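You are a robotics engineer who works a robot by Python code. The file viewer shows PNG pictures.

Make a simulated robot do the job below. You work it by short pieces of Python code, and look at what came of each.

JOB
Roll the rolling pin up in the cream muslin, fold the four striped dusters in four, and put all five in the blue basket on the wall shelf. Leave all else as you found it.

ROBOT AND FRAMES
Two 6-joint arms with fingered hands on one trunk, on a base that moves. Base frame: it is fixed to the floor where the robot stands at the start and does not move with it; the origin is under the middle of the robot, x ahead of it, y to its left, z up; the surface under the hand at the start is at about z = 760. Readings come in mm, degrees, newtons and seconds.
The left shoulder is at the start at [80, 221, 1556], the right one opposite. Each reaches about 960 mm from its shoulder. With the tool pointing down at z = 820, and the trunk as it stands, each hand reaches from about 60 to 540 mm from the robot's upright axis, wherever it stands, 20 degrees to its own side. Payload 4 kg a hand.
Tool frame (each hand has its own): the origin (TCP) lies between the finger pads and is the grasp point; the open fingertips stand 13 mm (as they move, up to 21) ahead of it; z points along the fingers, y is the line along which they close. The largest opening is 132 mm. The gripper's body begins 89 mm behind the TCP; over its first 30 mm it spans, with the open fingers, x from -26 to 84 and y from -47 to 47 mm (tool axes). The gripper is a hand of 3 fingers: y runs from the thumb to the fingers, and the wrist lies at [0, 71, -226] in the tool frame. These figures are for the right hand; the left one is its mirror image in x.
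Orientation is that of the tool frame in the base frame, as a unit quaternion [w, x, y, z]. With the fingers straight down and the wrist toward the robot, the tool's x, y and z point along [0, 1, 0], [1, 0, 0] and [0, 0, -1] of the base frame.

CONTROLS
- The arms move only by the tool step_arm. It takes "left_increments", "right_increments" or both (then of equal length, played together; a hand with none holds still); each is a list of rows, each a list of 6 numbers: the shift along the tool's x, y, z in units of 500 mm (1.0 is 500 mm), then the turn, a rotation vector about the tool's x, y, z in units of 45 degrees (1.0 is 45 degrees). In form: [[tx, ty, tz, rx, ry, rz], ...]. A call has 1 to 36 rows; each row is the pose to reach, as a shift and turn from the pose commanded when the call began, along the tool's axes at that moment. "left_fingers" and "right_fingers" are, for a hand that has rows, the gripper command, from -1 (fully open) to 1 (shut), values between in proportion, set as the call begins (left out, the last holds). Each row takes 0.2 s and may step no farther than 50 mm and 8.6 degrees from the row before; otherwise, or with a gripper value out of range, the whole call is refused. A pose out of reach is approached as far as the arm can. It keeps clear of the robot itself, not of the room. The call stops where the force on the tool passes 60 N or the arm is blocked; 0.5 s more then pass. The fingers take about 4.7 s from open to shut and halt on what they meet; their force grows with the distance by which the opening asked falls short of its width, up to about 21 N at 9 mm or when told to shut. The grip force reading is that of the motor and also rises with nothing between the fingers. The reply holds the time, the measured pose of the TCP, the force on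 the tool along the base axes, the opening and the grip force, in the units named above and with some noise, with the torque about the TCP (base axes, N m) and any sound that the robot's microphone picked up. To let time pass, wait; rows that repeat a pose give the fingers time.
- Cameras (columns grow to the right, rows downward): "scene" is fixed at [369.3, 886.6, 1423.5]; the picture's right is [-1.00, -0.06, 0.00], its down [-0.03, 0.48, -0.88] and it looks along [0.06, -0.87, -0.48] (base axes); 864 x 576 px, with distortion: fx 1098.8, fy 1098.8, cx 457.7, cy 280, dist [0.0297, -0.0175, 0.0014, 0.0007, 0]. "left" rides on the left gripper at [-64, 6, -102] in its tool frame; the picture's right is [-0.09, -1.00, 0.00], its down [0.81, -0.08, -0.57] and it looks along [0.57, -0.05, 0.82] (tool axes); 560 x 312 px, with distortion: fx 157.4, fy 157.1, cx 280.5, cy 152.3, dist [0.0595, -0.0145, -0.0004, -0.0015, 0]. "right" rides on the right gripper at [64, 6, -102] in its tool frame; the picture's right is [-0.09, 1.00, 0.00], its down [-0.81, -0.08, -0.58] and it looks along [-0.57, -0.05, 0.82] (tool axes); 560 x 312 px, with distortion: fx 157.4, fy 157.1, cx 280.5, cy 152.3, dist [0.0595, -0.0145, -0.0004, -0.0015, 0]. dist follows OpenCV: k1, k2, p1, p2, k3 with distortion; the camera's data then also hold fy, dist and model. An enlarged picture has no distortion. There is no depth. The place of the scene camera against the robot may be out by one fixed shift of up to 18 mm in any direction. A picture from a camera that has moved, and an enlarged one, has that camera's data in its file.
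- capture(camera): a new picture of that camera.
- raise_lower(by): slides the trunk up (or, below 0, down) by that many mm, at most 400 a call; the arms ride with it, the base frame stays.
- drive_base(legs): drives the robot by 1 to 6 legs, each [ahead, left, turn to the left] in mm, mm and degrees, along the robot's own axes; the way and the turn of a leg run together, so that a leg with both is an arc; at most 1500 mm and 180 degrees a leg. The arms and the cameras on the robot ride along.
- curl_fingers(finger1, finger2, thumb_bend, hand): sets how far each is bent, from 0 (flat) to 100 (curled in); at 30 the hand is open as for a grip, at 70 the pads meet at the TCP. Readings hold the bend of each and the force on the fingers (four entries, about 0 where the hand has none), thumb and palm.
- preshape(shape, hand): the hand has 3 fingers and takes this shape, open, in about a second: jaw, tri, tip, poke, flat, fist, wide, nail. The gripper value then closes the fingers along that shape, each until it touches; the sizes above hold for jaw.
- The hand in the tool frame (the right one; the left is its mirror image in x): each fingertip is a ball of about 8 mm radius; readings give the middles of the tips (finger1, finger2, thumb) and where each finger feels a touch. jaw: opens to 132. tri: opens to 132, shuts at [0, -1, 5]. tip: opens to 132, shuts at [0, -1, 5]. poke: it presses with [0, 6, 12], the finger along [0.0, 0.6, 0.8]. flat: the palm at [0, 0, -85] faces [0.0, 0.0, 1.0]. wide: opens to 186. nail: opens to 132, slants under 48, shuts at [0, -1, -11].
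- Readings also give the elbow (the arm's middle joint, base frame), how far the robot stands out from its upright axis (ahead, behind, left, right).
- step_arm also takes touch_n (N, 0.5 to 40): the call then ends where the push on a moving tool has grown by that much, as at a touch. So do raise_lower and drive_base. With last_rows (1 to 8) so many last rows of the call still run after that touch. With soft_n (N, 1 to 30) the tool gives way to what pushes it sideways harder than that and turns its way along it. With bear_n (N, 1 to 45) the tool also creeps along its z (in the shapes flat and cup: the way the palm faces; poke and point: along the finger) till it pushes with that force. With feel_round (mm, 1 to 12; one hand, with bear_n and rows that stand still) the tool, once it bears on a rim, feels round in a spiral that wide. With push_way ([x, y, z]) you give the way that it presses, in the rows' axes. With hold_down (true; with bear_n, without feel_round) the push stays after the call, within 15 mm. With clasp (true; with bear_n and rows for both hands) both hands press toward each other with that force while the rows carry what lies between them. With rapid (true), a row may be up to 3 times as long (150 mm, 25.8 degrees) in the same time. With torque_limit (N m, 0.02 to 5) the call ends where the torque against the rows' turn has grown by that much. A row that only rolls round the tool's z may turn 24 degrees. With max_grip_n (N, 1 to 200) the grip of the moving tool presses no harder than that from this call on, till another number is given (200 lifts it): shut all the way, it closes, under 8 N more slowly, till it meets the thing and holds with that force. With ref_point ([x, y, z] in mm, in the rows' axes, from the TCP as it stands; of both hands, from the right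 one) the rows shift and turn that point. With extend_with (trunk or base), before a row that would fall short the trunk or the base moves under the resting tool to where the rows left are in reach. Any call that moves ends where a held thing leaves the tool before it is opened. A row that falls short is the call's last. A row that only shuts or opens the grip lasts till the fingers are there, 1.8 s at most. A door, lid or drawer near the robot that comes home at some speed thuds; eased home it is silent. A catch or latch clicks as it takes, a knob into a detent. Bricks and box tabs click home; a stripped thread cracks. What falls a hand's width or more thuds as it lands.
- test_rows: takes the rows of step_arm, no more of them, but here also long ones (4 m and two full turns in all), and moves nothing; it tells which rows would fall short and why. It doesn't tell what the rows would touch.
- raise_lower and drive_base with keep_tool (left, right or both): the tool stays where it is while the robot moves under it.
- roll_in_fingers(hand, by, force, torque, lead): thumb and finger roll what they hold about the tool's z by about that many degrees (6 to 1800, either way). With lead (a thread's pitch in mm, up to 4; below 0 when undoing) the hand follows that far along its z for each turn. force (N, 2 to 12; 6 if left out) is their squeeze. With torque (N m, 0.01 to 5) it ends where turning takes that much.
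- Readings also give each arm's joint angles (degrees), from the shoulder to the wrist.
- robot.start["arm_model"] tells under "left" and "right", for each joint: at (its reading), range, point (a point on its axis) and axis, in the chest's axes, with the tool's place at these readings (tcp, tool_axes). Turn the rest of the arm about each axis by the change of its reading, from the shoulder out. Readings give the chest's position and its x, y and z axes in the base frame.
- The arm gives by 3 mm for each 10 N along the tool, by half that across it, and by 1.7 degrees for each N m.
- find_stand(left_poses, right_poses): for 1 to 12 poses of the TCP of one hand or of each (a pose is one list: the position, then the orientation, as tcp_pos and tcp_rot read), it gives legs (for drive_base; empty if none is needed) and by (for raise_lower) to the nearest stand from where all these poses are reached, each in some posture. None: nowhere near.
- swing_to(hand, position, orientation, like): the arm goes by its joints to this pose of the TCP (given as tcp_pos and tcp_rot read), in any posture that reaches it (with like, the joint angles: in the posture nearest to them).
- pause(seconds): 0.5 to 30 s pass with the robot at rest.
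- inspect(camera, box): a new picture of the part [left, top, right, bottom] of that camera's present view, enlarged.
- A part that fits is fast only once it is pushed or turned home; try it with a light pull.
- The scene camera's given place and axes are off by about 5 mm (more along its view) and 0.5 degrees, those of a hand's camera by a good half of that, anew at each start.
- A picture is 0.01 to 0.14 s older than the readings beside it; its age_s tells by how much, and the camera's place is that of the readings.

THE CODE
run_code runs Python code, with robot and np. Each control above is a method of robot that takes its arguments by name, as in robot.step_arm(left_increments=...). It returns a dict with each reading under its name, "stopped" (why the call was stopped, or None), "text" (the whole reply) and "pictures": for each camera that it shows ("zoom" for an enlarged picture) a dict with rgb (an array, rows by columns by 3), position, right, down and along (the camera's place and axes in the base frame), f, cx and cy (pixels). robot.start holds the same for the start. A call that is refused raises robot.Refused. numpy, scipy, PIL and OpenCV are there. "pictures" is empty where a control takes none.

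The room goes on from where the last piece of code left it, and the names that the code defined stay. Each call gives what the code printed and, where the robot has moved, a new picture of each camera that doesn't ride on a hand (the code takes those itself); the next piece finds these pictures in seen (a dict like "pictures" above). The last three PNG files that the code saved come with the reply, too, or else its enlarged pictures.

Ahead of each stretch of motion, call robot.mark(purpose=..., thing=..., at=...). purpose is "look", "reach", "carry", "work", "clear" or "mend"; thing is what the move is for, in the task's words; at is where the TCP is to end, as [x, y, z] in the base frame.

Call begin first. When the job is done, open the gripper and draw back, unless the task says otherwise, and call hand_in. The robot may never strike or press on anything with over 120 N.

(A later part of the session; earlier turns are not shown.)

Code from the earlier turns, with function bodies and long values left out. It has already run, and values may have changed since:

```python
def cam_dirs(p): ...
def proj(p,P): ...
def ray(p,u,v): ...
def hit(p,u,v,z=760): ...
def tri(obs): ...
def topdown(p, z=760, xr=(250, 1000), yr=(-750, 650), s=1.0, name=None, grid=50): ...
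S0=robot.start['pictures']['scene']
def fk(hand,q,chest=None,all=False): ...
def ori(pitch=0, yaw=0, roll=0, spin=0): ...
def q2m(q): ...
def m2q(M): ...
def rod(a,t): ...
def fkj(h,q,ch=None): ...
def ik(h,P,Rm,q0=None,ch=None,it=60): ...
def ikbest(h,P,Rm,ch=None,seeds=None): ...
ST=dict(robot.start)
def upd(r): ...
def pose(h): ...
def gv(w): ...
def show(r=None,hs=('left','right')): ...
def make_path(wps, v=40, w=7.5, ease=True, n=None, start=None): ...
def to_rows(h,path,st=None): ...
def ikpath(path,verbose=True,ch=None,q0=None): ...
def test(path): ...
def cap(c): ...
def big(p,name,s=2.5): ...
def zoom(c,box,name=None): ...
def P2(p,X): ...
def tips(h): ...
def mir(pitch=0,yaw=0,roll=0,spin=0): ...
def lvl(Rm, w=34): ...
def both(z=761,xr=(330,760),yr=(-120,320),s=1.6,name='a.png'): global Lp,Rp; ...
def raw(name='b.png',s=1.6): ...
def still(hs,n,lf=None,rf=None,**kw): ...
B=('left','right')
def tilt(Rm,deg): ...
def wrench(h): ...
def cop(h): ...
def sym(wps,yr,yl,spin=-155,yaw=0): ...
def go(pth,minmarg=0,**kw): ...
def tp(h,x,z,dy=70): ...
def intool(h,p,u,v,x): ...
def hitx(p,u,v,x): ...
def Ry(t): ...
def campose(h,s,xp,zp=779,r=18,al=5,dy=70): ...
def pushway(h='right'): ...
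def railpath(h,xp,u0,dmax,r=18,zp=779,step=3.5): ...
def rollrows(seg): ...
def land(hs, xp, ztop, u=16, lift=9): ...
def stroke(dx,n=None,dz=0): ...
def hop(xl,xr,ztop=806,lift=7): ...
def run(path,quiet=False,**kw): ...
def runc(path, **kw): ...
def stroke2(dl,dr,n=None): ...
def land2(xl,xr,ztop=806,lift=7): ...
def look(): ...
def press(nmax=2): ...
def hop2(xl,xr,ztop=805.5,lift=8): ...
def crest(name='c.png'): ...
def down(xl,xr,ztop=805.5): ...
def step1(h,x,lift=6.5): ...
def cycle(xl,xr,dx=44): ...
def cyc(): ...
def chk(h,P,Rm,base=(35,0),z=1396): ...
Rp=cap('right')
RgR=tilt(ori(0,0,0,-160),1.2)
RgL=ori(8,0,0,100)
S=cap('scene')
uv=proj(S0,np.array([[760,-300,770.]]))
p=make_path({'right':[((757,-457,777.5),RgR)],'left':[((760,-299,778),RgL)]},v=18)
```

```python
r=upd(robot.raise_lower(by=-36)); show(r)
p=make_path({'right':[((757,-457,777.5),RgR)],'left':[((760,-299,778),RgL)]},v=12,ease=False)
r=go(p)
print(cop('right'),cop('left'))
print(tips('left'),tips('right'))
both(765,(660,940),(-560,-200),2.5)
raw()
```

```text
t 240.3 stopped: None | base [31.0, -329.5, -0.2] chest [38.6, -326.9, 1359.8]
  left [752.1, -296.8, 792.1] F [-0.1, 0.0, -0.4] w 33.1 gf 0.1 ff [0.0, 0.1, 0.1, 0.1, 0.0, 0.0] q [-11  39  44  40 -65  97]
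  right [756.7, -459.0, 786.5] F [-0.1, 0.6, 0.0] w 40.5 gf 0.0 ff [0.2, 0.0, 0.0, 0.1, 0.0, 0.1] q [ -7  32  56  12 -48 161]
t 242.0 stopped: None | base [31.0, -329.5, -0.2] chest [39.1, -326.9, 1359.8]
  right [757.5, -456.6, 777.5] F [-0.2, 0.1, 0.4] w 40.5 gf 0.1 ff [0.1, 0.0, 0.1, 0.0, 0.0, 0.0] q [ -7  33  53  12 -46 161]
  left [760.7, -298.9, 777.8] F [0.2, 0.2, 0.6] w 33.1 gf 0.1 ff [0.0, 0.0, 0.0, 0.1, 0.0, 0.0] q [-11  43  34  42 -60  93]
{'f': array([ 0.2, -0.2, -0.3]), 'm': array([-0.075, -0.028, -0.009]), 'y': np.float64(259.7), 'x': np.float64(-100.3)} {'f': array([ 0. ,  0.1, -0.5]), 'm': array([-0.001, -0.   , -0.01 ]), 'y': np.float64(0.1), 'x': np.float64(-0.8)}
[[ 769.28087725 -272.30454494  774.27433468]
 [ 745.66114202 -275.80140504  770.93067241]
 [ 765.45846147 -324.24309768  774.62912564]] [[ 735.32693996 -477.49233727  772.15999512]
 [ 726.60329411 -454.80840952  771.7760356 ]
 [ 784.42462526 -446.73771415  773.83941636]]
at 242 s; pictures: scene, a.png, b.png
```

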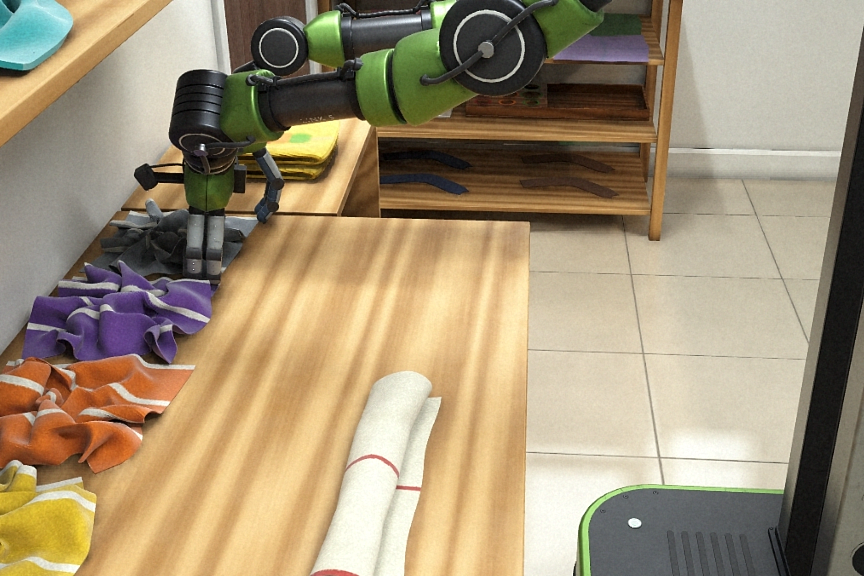

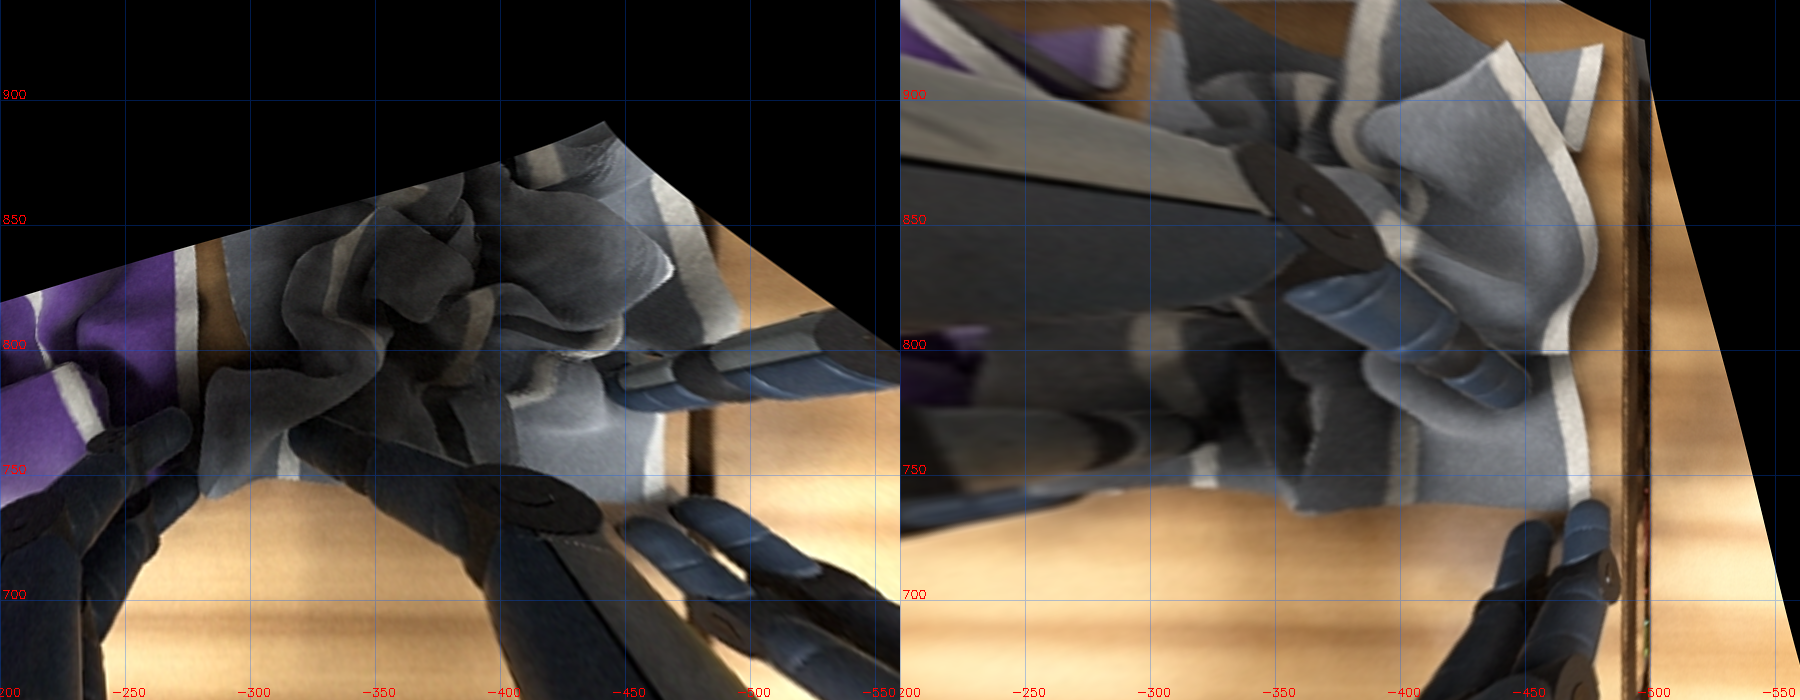

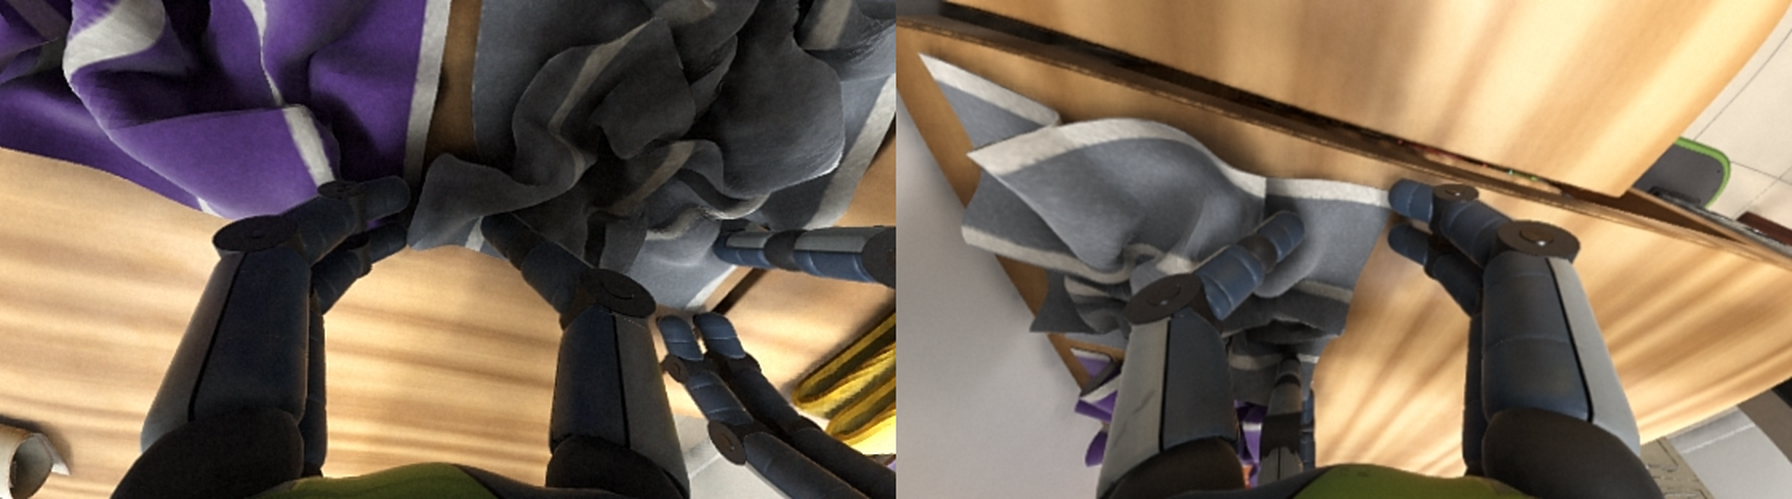

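```python
Z0={h:wrench(h) for h in B}
r=still(['left'],1,lf=0)
r=still(['right'],6,bear_n=8)
print(cop('right'),tips('right'))
both(765,(660,940),(-560,-200),2.5)
raw()
```

```text
t 244.1 stopped: None | base [31.0, -329.5, -0.2] chest [39.1, -326.9, 1359.8]
  left [760.7, -298.8, 777.9] F [0.2, -0.1, 0.9] w 0.0 gf 21.0 ff [0.0, 0.0, 0.0, 0.0, 0.1, 0.0] q [-11  43  34  42 -60  93]
t 245.5 stopped: None | base [31.0, -329.5, -0.2] chest [37.5, -326.6, 1359.8]
  right [758.4, -456.2, 775.1] F [-1.8, 0.1, 8.9] w 41.5 gf 0.0 ff [0.0, 1.5, 0.0, 0.0, 0.0, 0.0] q [ -7  34  51  12 -46 161]
{'f': array([-0.5,  1.4, -8.5]), 'm': array([-0.315, -0.04 ,  0.021]), 'y': np.float64(34.9), 'x': np.float64(-3.8)} [[ 735.69851343 -477.52349581  768.98272659]
 [ 727.48609662 -454.33416653  769.49382099]
 [ 785.3373535  -446.42065603  771.31272952]]
at 246 s; pictures: scene, a.png, b.png
```

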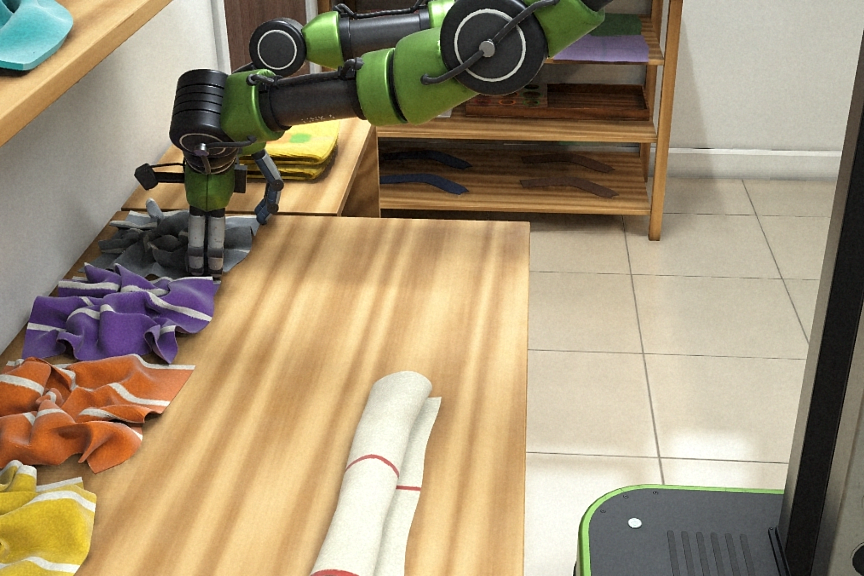

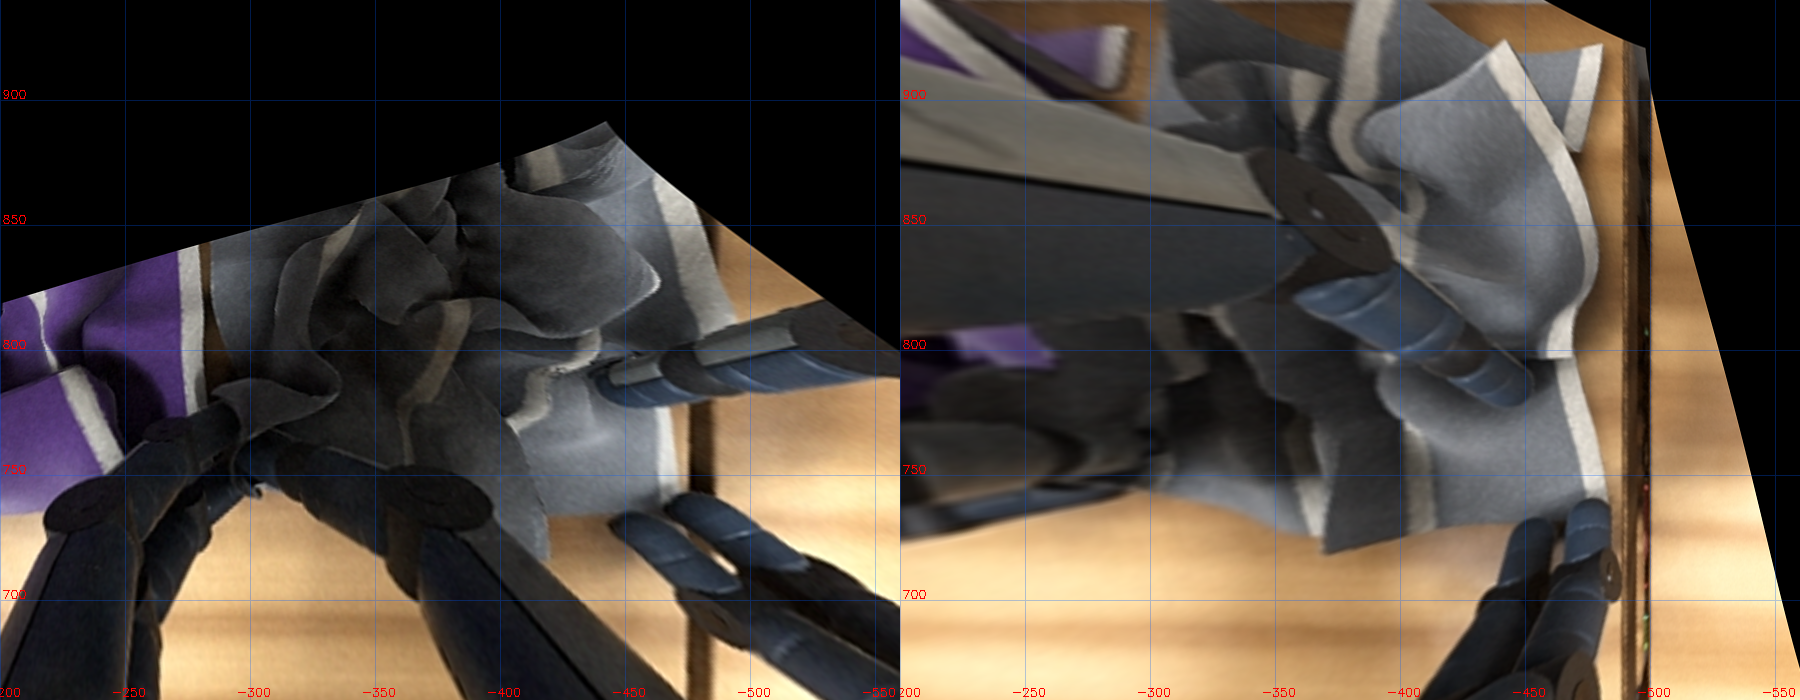

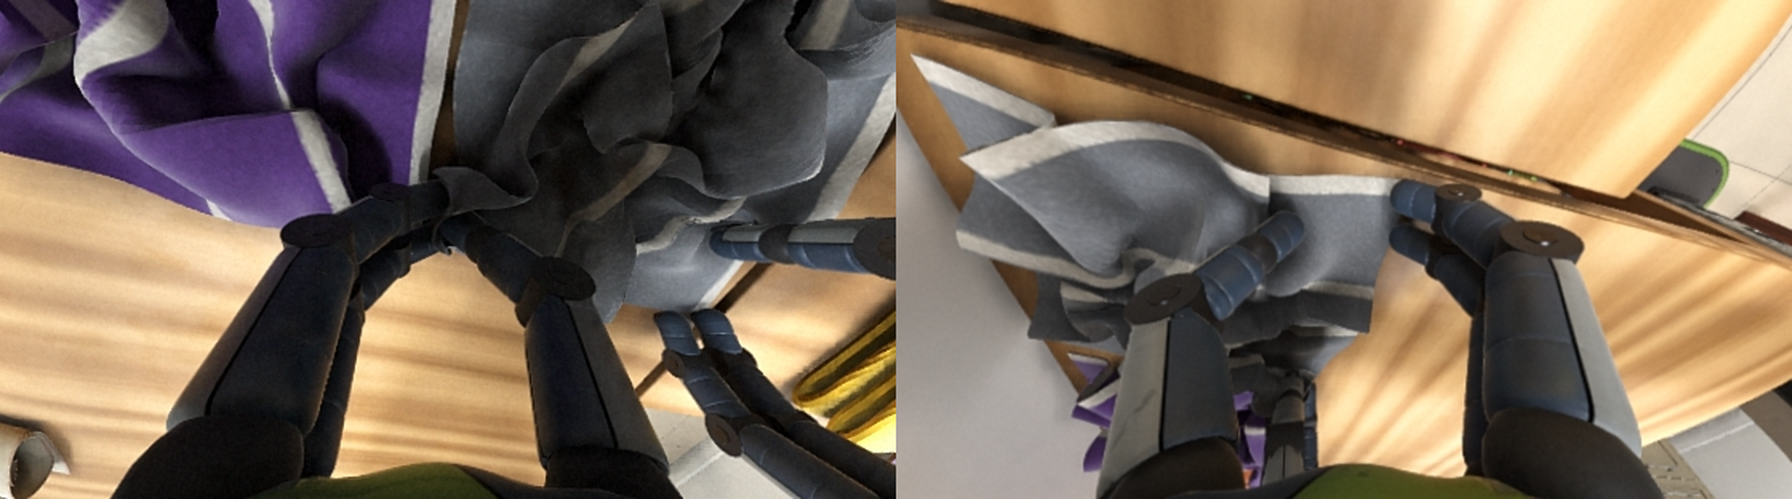

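```python
z1=zoom('left',[235,95,335,175],'a.png')
z2=zoom('right',[215,85,365,185],'b.png')
uv=proj(S0,np.array([[760,-300,770.]])); print(uv)
z3=zoom('scene',[int(uv[0,0])-70,int(uv[0,1])-70,int(uv[0,0])+80,int(uv[0,1])+30],'c.png')
print({k:v for k,v in ST.items() if k.startswith('left')})
```

```text
[[205.92502135 271.59531387]]
{'left_tcp_pos': [760.0, -298.5, 778.3], 'left_tcp_rot': [0.07, -0.087, 0.994, -0.006], 'left_ft_force': [0.0, 0.0, 0.2], 'left_moment': [-0.03, 0.0, 0.01], 'left_gripper_width': 0.0, 'left_finger_force': 21.3, 'left_shape': 'jaw', 'left_bend': [71.0, 70.0, 70.0], 'left_finger forces': [0.0, 0.1, 0.0, 0.0, 0.0, 0.1], 'left_fingertips': [[-12.2, 6.6, 5.8], [12.6, 6.5, 6.4], [-0.2, -4.6, 4.8]], 'left_joint angles': [-11.3, 43.6, 0.0, 33.6, 41.7, -60.1, 92.7], 'left_elbow': [395.0, -163.0, 1114.0], "left joints allow a turn about the tool's z of": [10.0, -50.0], 'left_mean force': [-0.04, 0.24, 0.36], 'left hand out of reach, approached as far as the arm can': 'row 10 (row 10: joint 6 at its end (1 is at the shoulder); short by 4.0 mm and 1.0 degrees)', 'left_touch': [None, None, [-4.2, -11.3, 14.9]]}
at 246 s; pictures: a.png, b.png, c.png
```

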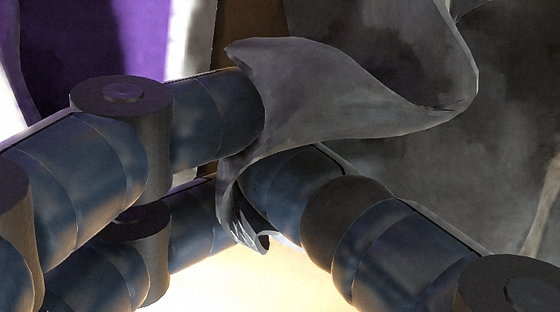

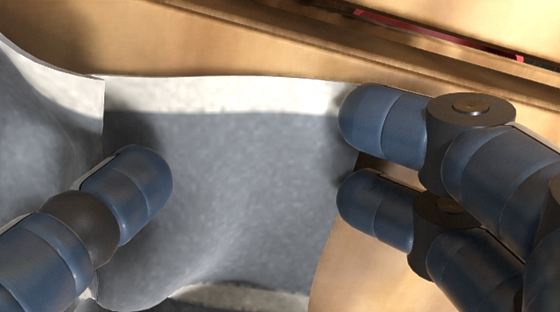

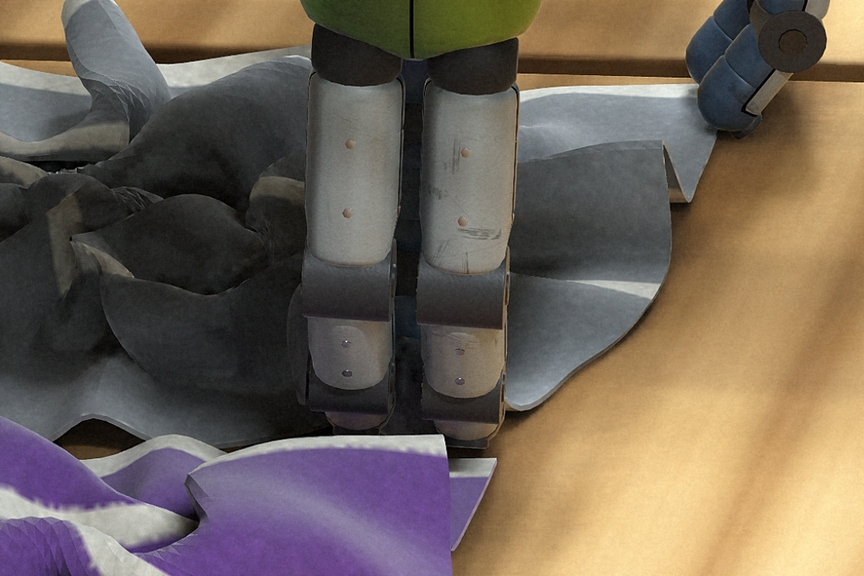

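```python
def tiltrows(h,deg,n=4,**kw):
    rows=[[0,0,0,deg/45*min(1,(i+1)/2),0,0] for i in range(n)]
    r=upd(robot.step_arm(**{h+'_increments':rows},**kw)); show(r,[h]); print(cop(h),tips(h)[:,2].round(1)); return r
r=tiltrows('right',-1.3,bear_n=9)
print(ST['right_touch'])
```

```text
t 247.4 stopped: None | base [31.0, -329.5, -0.2] chest [37.3, -326.6, 1359.9]
  right [759.1, -456.0, 775.7] F [-2.0, -0.1, 10.2] w 38.2 gf 0.1 ff [0.0, 0.1, 0.1, 0.0, 0.0, 0.0] q [ -7  35  50  12 -46 162]
{'f': array([-0.4,  1.8, -9.8]), 'm': array([-0.179,  0.052,  0.03 ]), 'y': np.float64(15.9), 'x': np.float64(5.9)} [769.6 770.5 772.3]
[None, [-11.8, 28.0, 13.6], None]
at 247 s; pictures: scene
```

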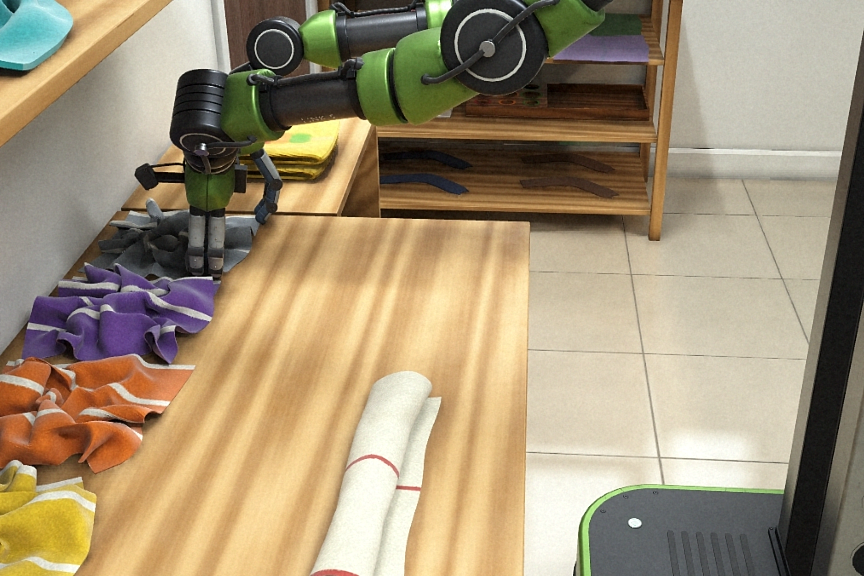

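```python
r=still(['right'],8,rf=0,bear_n=9)
print(cop('right'),ST['right_fingertips'],ST['right_touch'])
z2=zoom('right',[215,85,365,185],'b.png')
z1=zoom('left',[235,95,435,215],'a.png')
```

```text
t 251.4 stopped: None | base [31.0, -329.5, -0.2] chest [37.7, -326.7, 1359.8]
  right [759.7, -455.6, 774.8] F [-0.4, 0.3, 8.8] w 0.1 gf 20.7 ff [0.1, 0.4, 0.1, 0.1, 0.0, 0.0] q [ -7  34  50  12 -46 161]
{'f': array([-0.2,  0.1, -8.4]), 'm': array([0.069, 0.015, 0.02 ]), 'y': np.float64(-8.3), 'x': np.float64(2.1)} [[10.7, 2.8, 5.0], [-11.0, 3.9, 4.9], [-0.5, -11.0, 3.5]] [None, [-11.1, 2.4, 14.4], None]
at 252 s; pictures: scene, b.png, a.png
```

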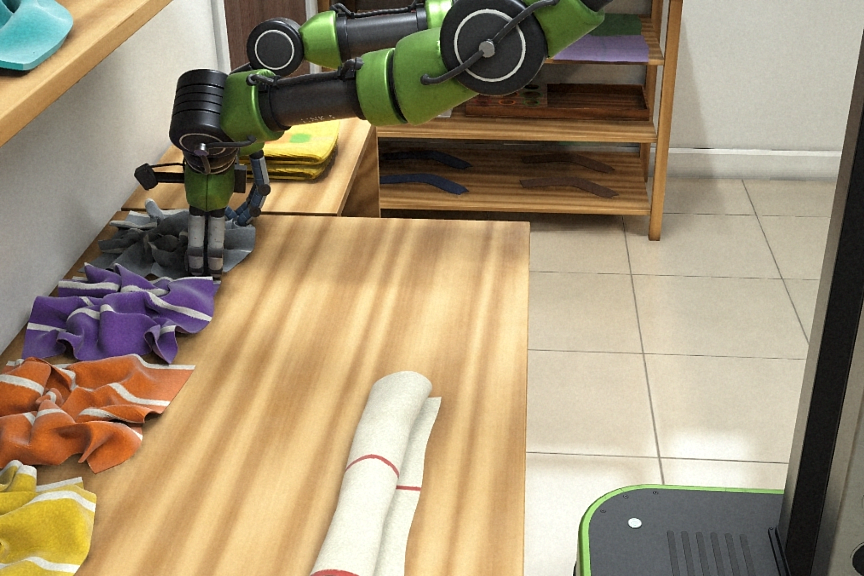

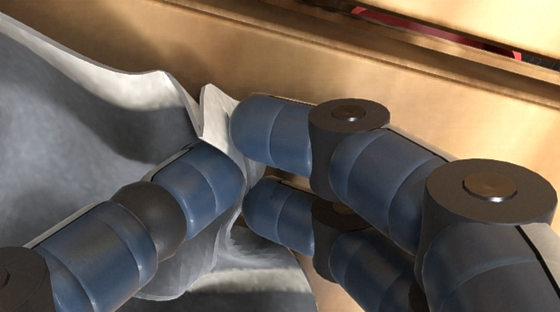

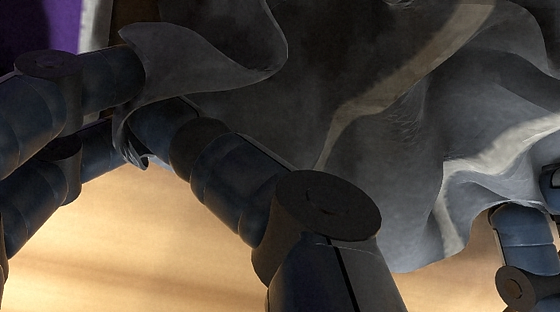

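```python
robot.mark(purpose='work',thing='grey striped duster',at=[700,-455,835])
p=make_path({'right':[((755,-455,795),ori(0,0,0,-158)),((700,-455,835),ori(0,0,0,-152))],'left':[((756,-297,797),ori(7,0,0,102)),((700,-275,835),ori(4,0,0,115))]},v=[12,22])
ikpath(p)
r=runc(p); show(r)
both(790,(600,940),(-560,-160),2.2)
raw()
```

```text
right rows 7 min margin 11 at 0 max err 0.1 max dq 7 q_end [ -7  24  77  15 -64 156] wrist end [ 638. -488. 1061.] wrist xmax [ 692. -480. 1004.]
left rows 7 min margin 29 at 0 max err 0.0 max dq 10 q_end [-11  28  71  32 -72 122] wrist end [ 655. -211. 1058.] wrist xmax [ 717. -229. 1004.]
t 254.4 stopped: None | base [31.0, -329.5, -0.2] chest [38.5, -326.8, 1359.8]
  left [699.8, -275.1, 834.8] F [0.8, -0.2, -0.8] w 0.0 gf 21.0 ff [0.1, 0.0, 0.1, 0.0, 0.0, 0.1] q [-11  27  72  32 -72 122]
  right [698.3, -455.6, 830.1] F [0.4, 0.4, -0.5] w 0.0 gf 20.7 ff [0.1, 0.0, 0.0, 0.1, 0.0, 0.0] q [ -7  23  78  15 -64 156]
at 255 s; pictures: scene, a.png, b.png
```

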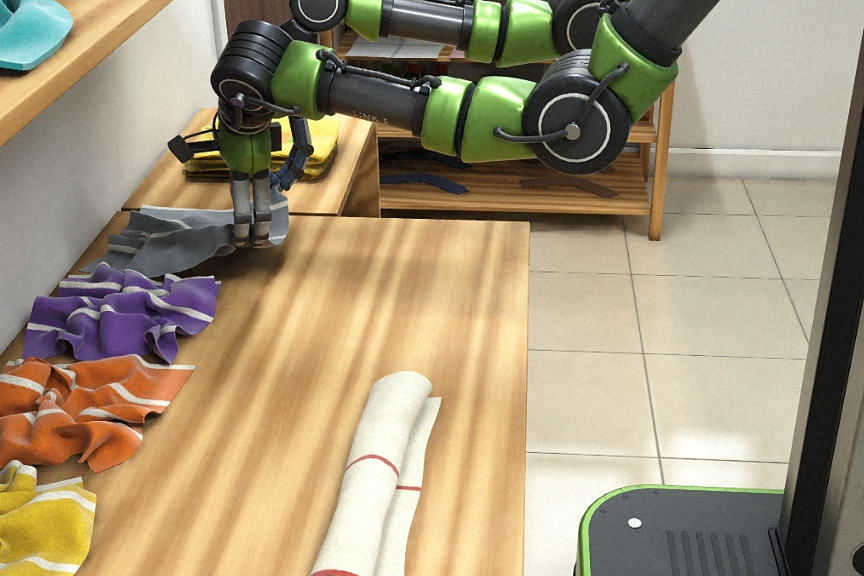

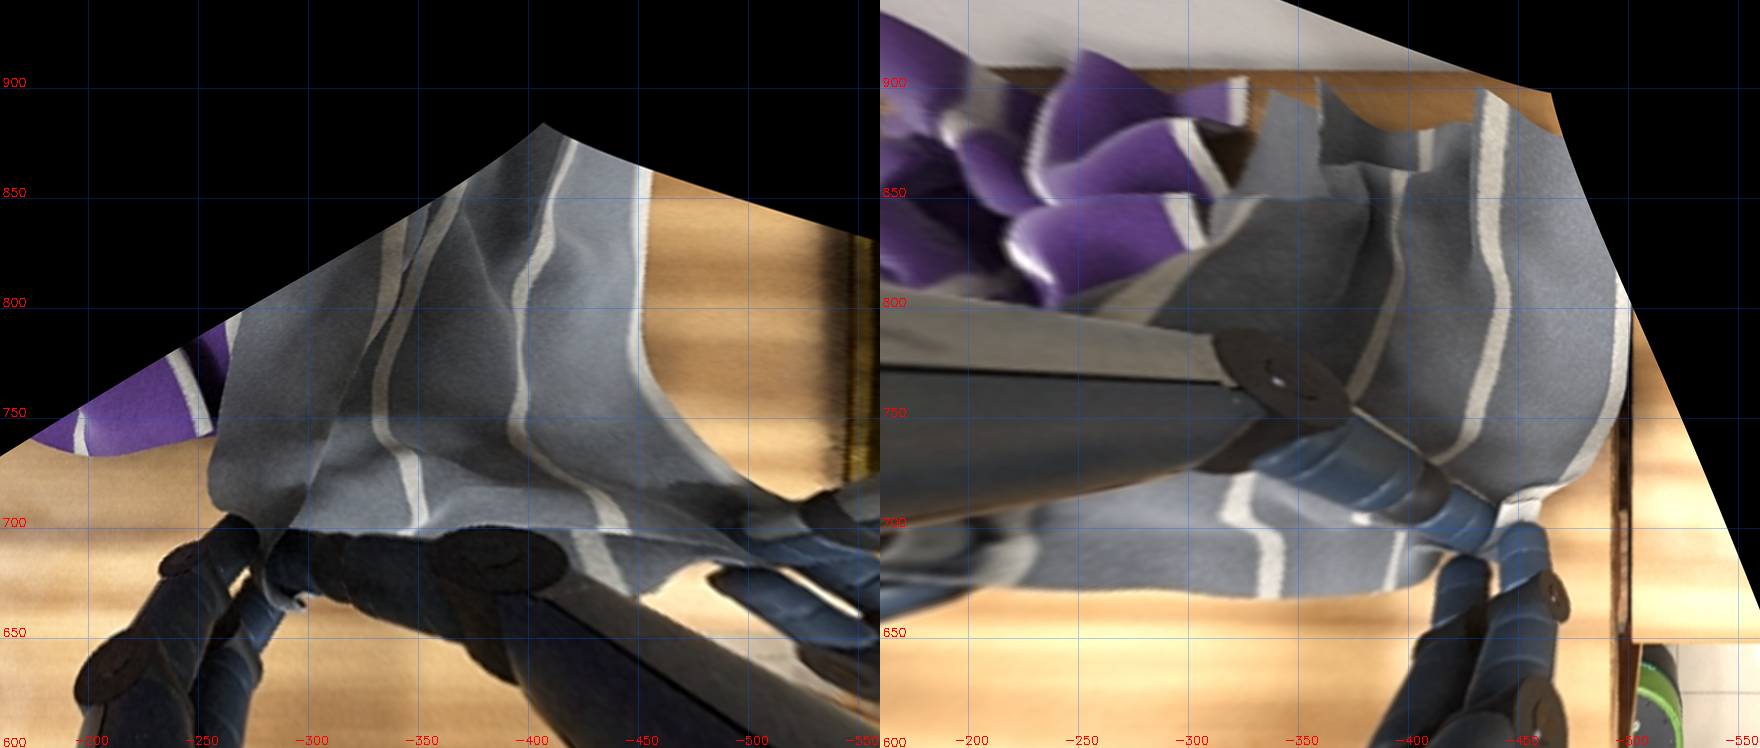

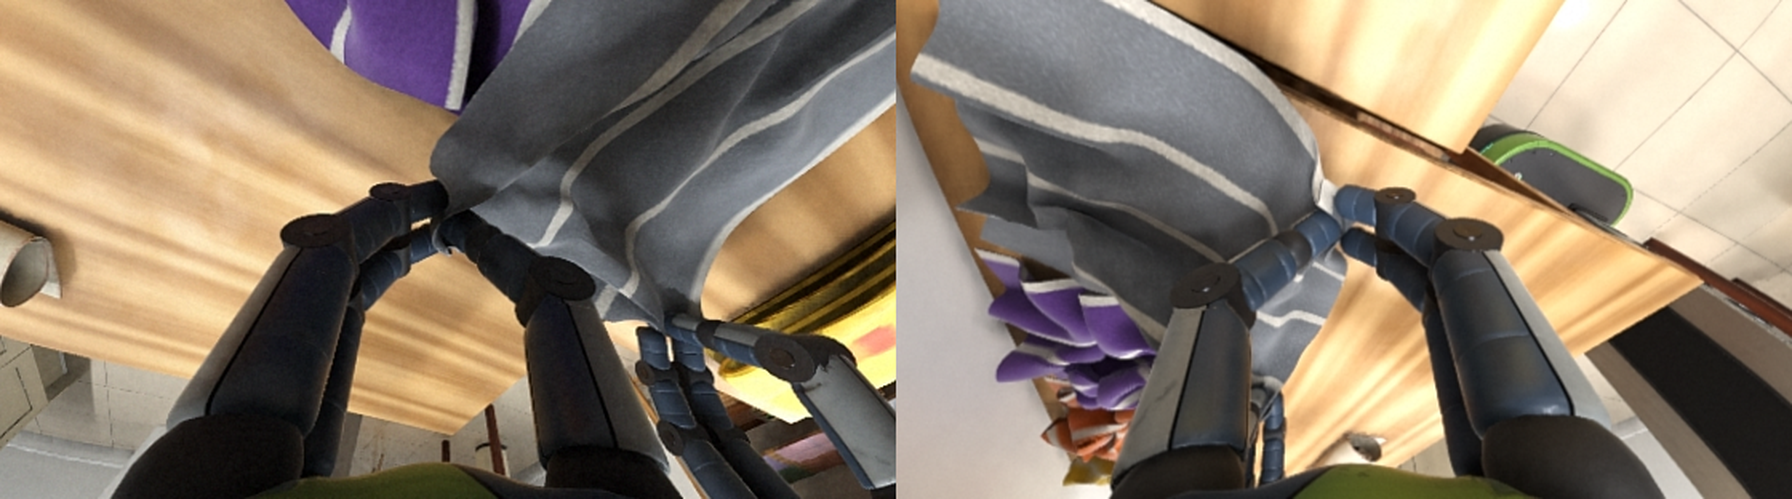

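```python
for z,pts in ((1360,[(600,870),(520,890),(450,900),(420,900)]),(1520,[(450,1060),(410,1075),(545,900),(545,850),(410,780),(545,776)]),(1480,[(450,1060),(410,1075),(545,900),(410,780),(545,776)])):
    for x,zz in pts:
        print(z,x,zz,'R',chk('right',(x,-440,zz),ori(0,0,0,-150),base=(31,-329.5),z=z),'L',chk('left',(x,-210,zz),ori(0,0,0,120),base=(31,-329.5),z=z))
```

```text
1360 600 870 R 11 [-10  10 103  13 -75 161] L 28 [ -5  13  98  32 -87 130]
1360 520 890 R 7 [-12   0 119  12 -80 164] L 23 [ -6   3 115  31 -92 135]
1360 450 900 R 4 [-15 -10 130  10 -82 167] L 19 [ -8  -7 128  31 -93 137]
1360 420 900 R 3 [-17 -15 134   9 -81 168] L 15 [ -8 -12 132  30 -92 137]
1520 450 1060 R 4 [-15 -10 130  10 -82 167] L 19 [ -8  -7 128  31 -93 137]
1520 410 1075 R 2 [-17 -15 137   8 -83 169] L 11 [  -9  -12  135 -150   95  -41]
1520 545 900 R 14 [-11   0  93  14 -55 157] L 44 [ -6   3  90  34 -70 120]
1520 545 850 R 17 [-11   1  84  16 -47 154] L 51 [ -6   4  80  36 -63 115]
1520 410 780 R 13 [-18 -16  87  15 -33 158] L 52 [ -9 -13  85  40 -52 109]
1520 545 776 R 24 [-11   5  66  21 -34 148] L 59 [ -6   8  61  41 -52 105]
1480 450 1060 R 3 [-15  -7 135  10 -89 168] L 15 [  -8   -4  132   31 -100  141]
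1480 410 1075 R 1 [-17 -11 142   8 -92 171] L 7 [  -9   -8  139 -149  102  -37]
1480 545 900 R 12 [-11   0 100  14 -62 159] L 39 [ -6   3  96  33 -76 124]
1480 410 780 R 11 [-18 -18  96  13 -40 161] L 50 [ -9 -15  94  37 -57 114]
1480 545 776 R 20 [-11   2  76  18 -41 152] L 56 [ -6   5  72  38 -58 111]
at 255 s; pictures: none, as the robot has not moved
```

```python
robot.mark(purpose='work',thing='grey striped duster',at=[440,-440,1060])
RgR2=ori(0,0,0,-142); RgL2=ori(0,0,0,118)
p=make_path({'right':[((590,-448,865),ori(0,0,0,-146)),((440,-440,890),RgR2)],'left':[((590,-245,865),ori(0,0,0,118)),((440,-222,890),RgL2)]},v=32)
ikpath(p)
r=runc(p); show(r)
both(800,(380,860),(-560,-120),1.8)
raw()
```

```text
right rows 11 min margin 14 at 10 max err 0.1 max dq 7 q_end [-14 -12 130  16 -82 158] wrist end [ 384. -484. 1116.] wrist xmax [ 628. -489. 1060.]
left rows 11 min margin 19 at 10 max err 0.1 max dq 7 q_end [-10  -9 128  30 -91 137] wrist end [ 407. -160. 1116.] wrist xmax [ 646. -208. 1061.]
t 257.3 stopped: None | base [31.0, -329.5, -0.2] chest [35.8, -326.6, 1359.8]
  left [440.0, -225.4, 890.9] F [0.5, -13.1, -0.1] w 0.0 gf 21.0 ff [0.0, 0.1, 0.0, 0.0, 0.0, 0.0] q [-10  -9 128  31 -91 137]
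  right [439.3, -435.3, 890.8] F [0.9, 13.9, -0.5] w 0.0 gf 20.8 ff [0.0, 0.0, 0.0, 0.0, 0.0, 0.0] q [-14 -12 131  16 -82 159]
at 257 s; pictures: scene, a.png, b.png
```

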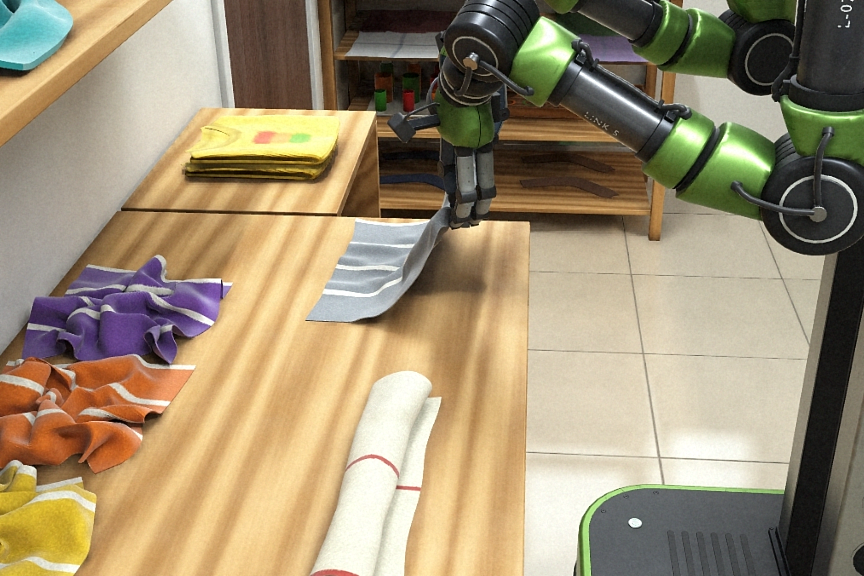

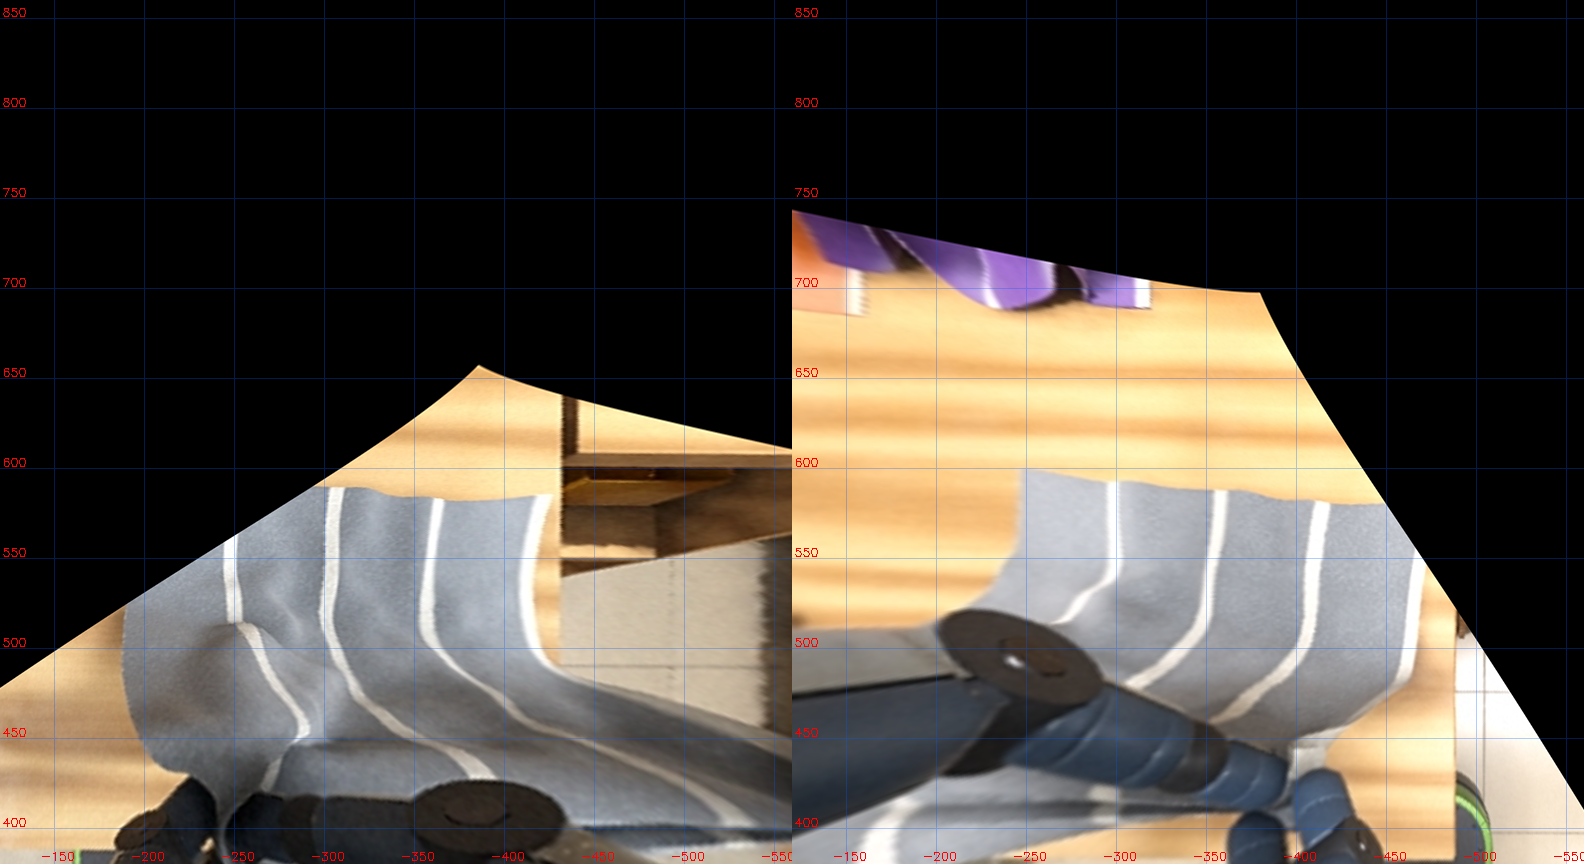

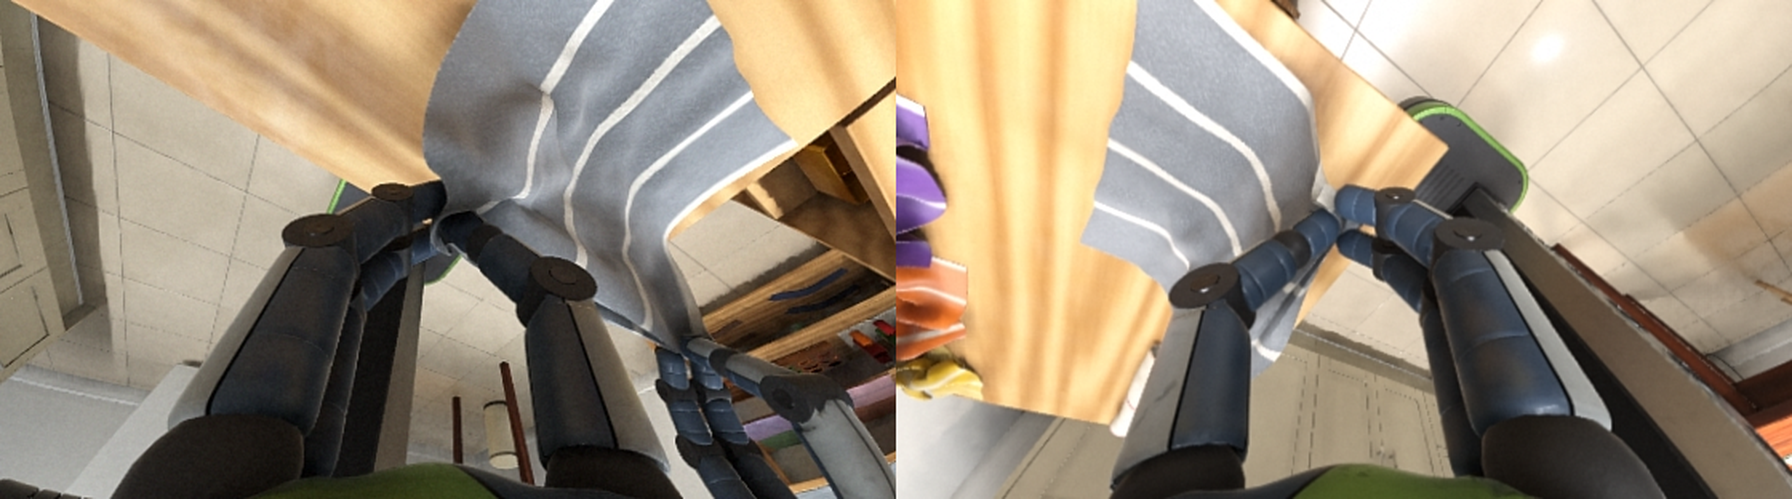

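```python
p=make_path({'right':[((440,-436,890),RgR2)],'left':[((440,-236,890),RgL2)]},v=10,ease=False)
r=runc(p); show(r)
both(761,(380,700),(-540,-140),2.2)
uv=proj(S0,np.array([[520,-300,800.]]))
z3=zoom('scene',[290,170,510,330],'c.png')
z1=zoom('left',[215,60,385,190],'b.png')
```

```text
t 260.4 stopped: None | base [31.0, -329.5, -0.2] chest [35.9, -326.8, 1359.8]
  left [439.5, -233.1, 889.8] F [0.5, -4.9, 0.0] w 0.0 gf 20.6 ff [0.0, 0.1, 0.0, 0.0, 0.0, 0.0] q [-13  -9 128  29 -90 139]
  right [439.0, -437.9, 890.0] F [0.5, 5.9, -0.1] w 0.0 gf 21.2 ff [0.0, 0.0, 0.2, 0.0, 0.1, 0.1] q [-14 -12 131  16 -82 159]
at 260 s; pictures: scene, a.png, c.png, b.png
```

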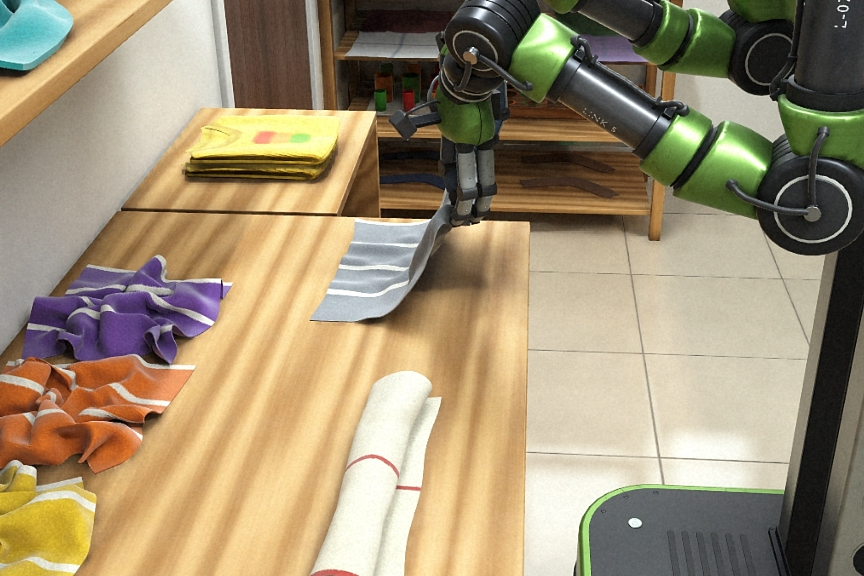

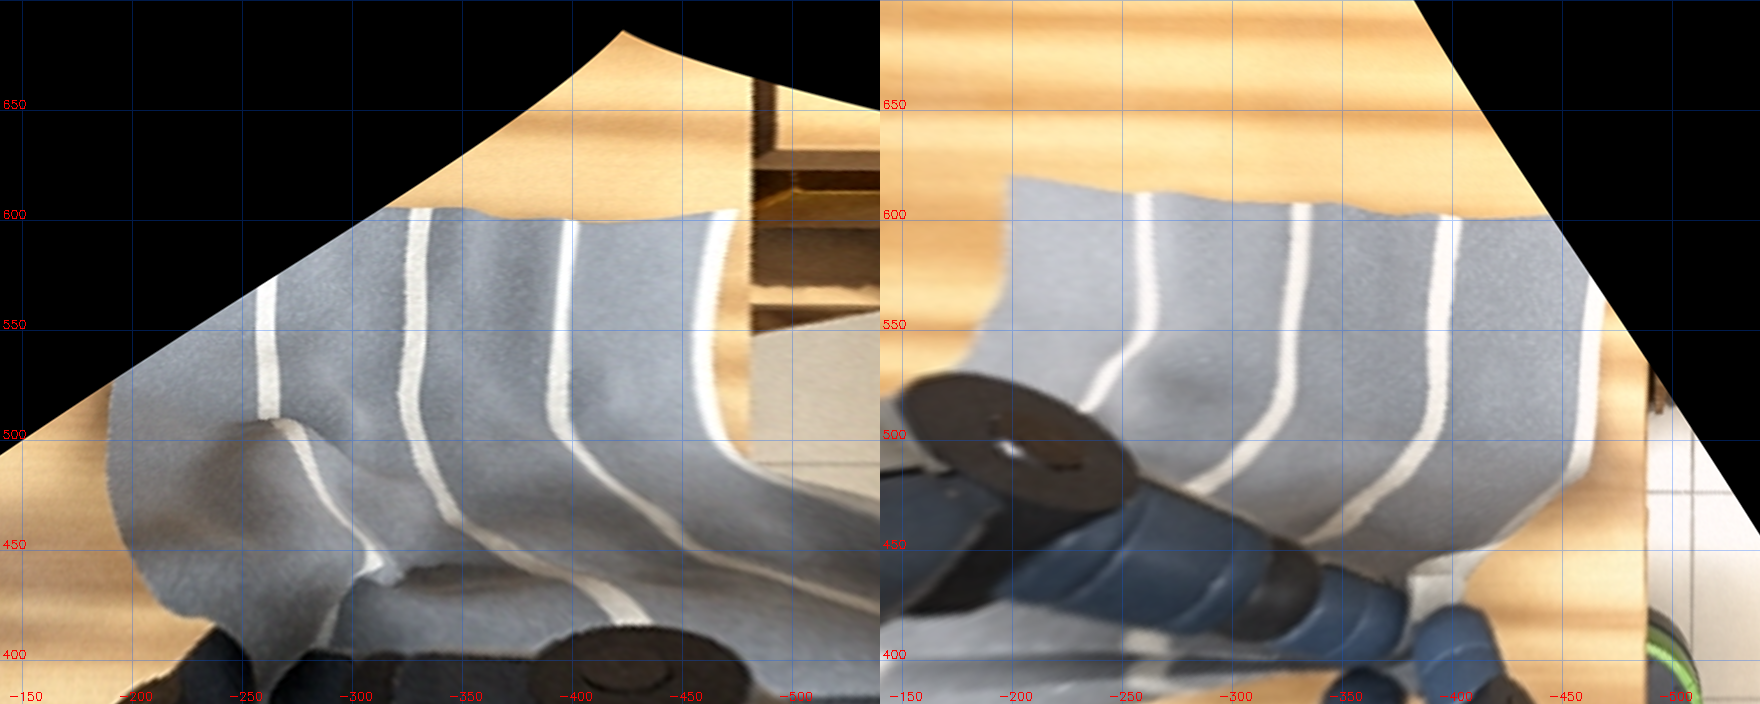

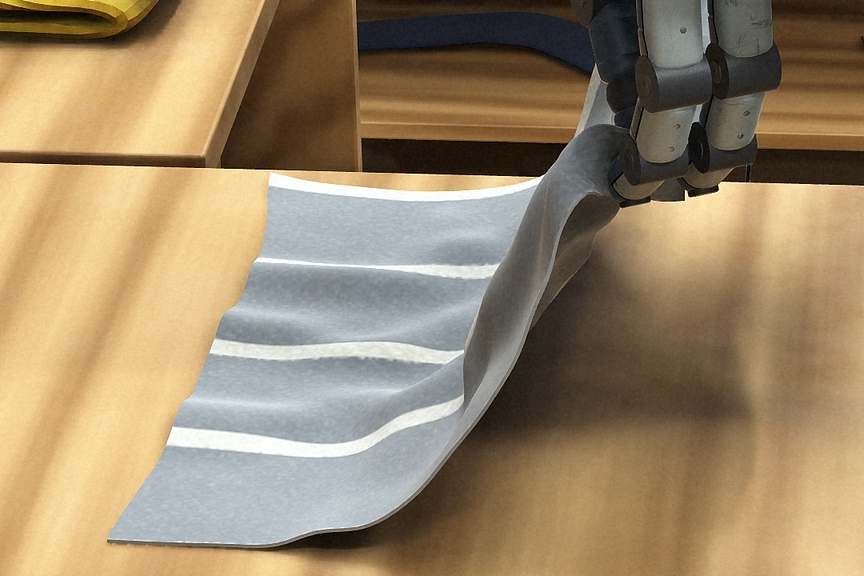

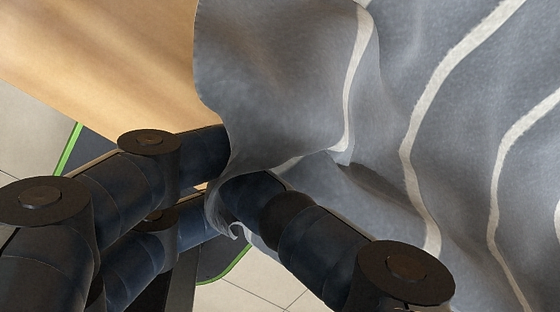

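```python
p=make_path({'right':[((440,-428,895),RgR2)],'left':[((440,-232,895),RgL2)]},v=12,ease=False)
r=runc(p)
r=upd(robot.raise_lower(by=150)); show(r)
both(761,(300,700),(-540,-140),2.0); raw()
z3=zoom('scene',[330,20,630,320],'c.png')
```

```text
t 264.3 stopped: None | base [31.0, -329.5, -0.2] chest [35.6, -326.6, 1510.3]
  left [440.9, -231.9, 1043.5] F [0.9, -0.4, -1.2] w 0.0 gf 20.4 ff [0.0, 0.1, 0.0, 0.0, 0.0, 0.0] q [-12  -9 128  29 -91 138]
  right [442.1, -430.3, 1042.7] F [0.5, 1.5, -0.5] w 0.0 gf 21.1 ff [0.0, 0.0, 0.0, 0.0, 0.1, 0.0] q [-16 -11 130  14 -82 160]
at 266 s; pictures: scene, a.png, b.png, c.png
```

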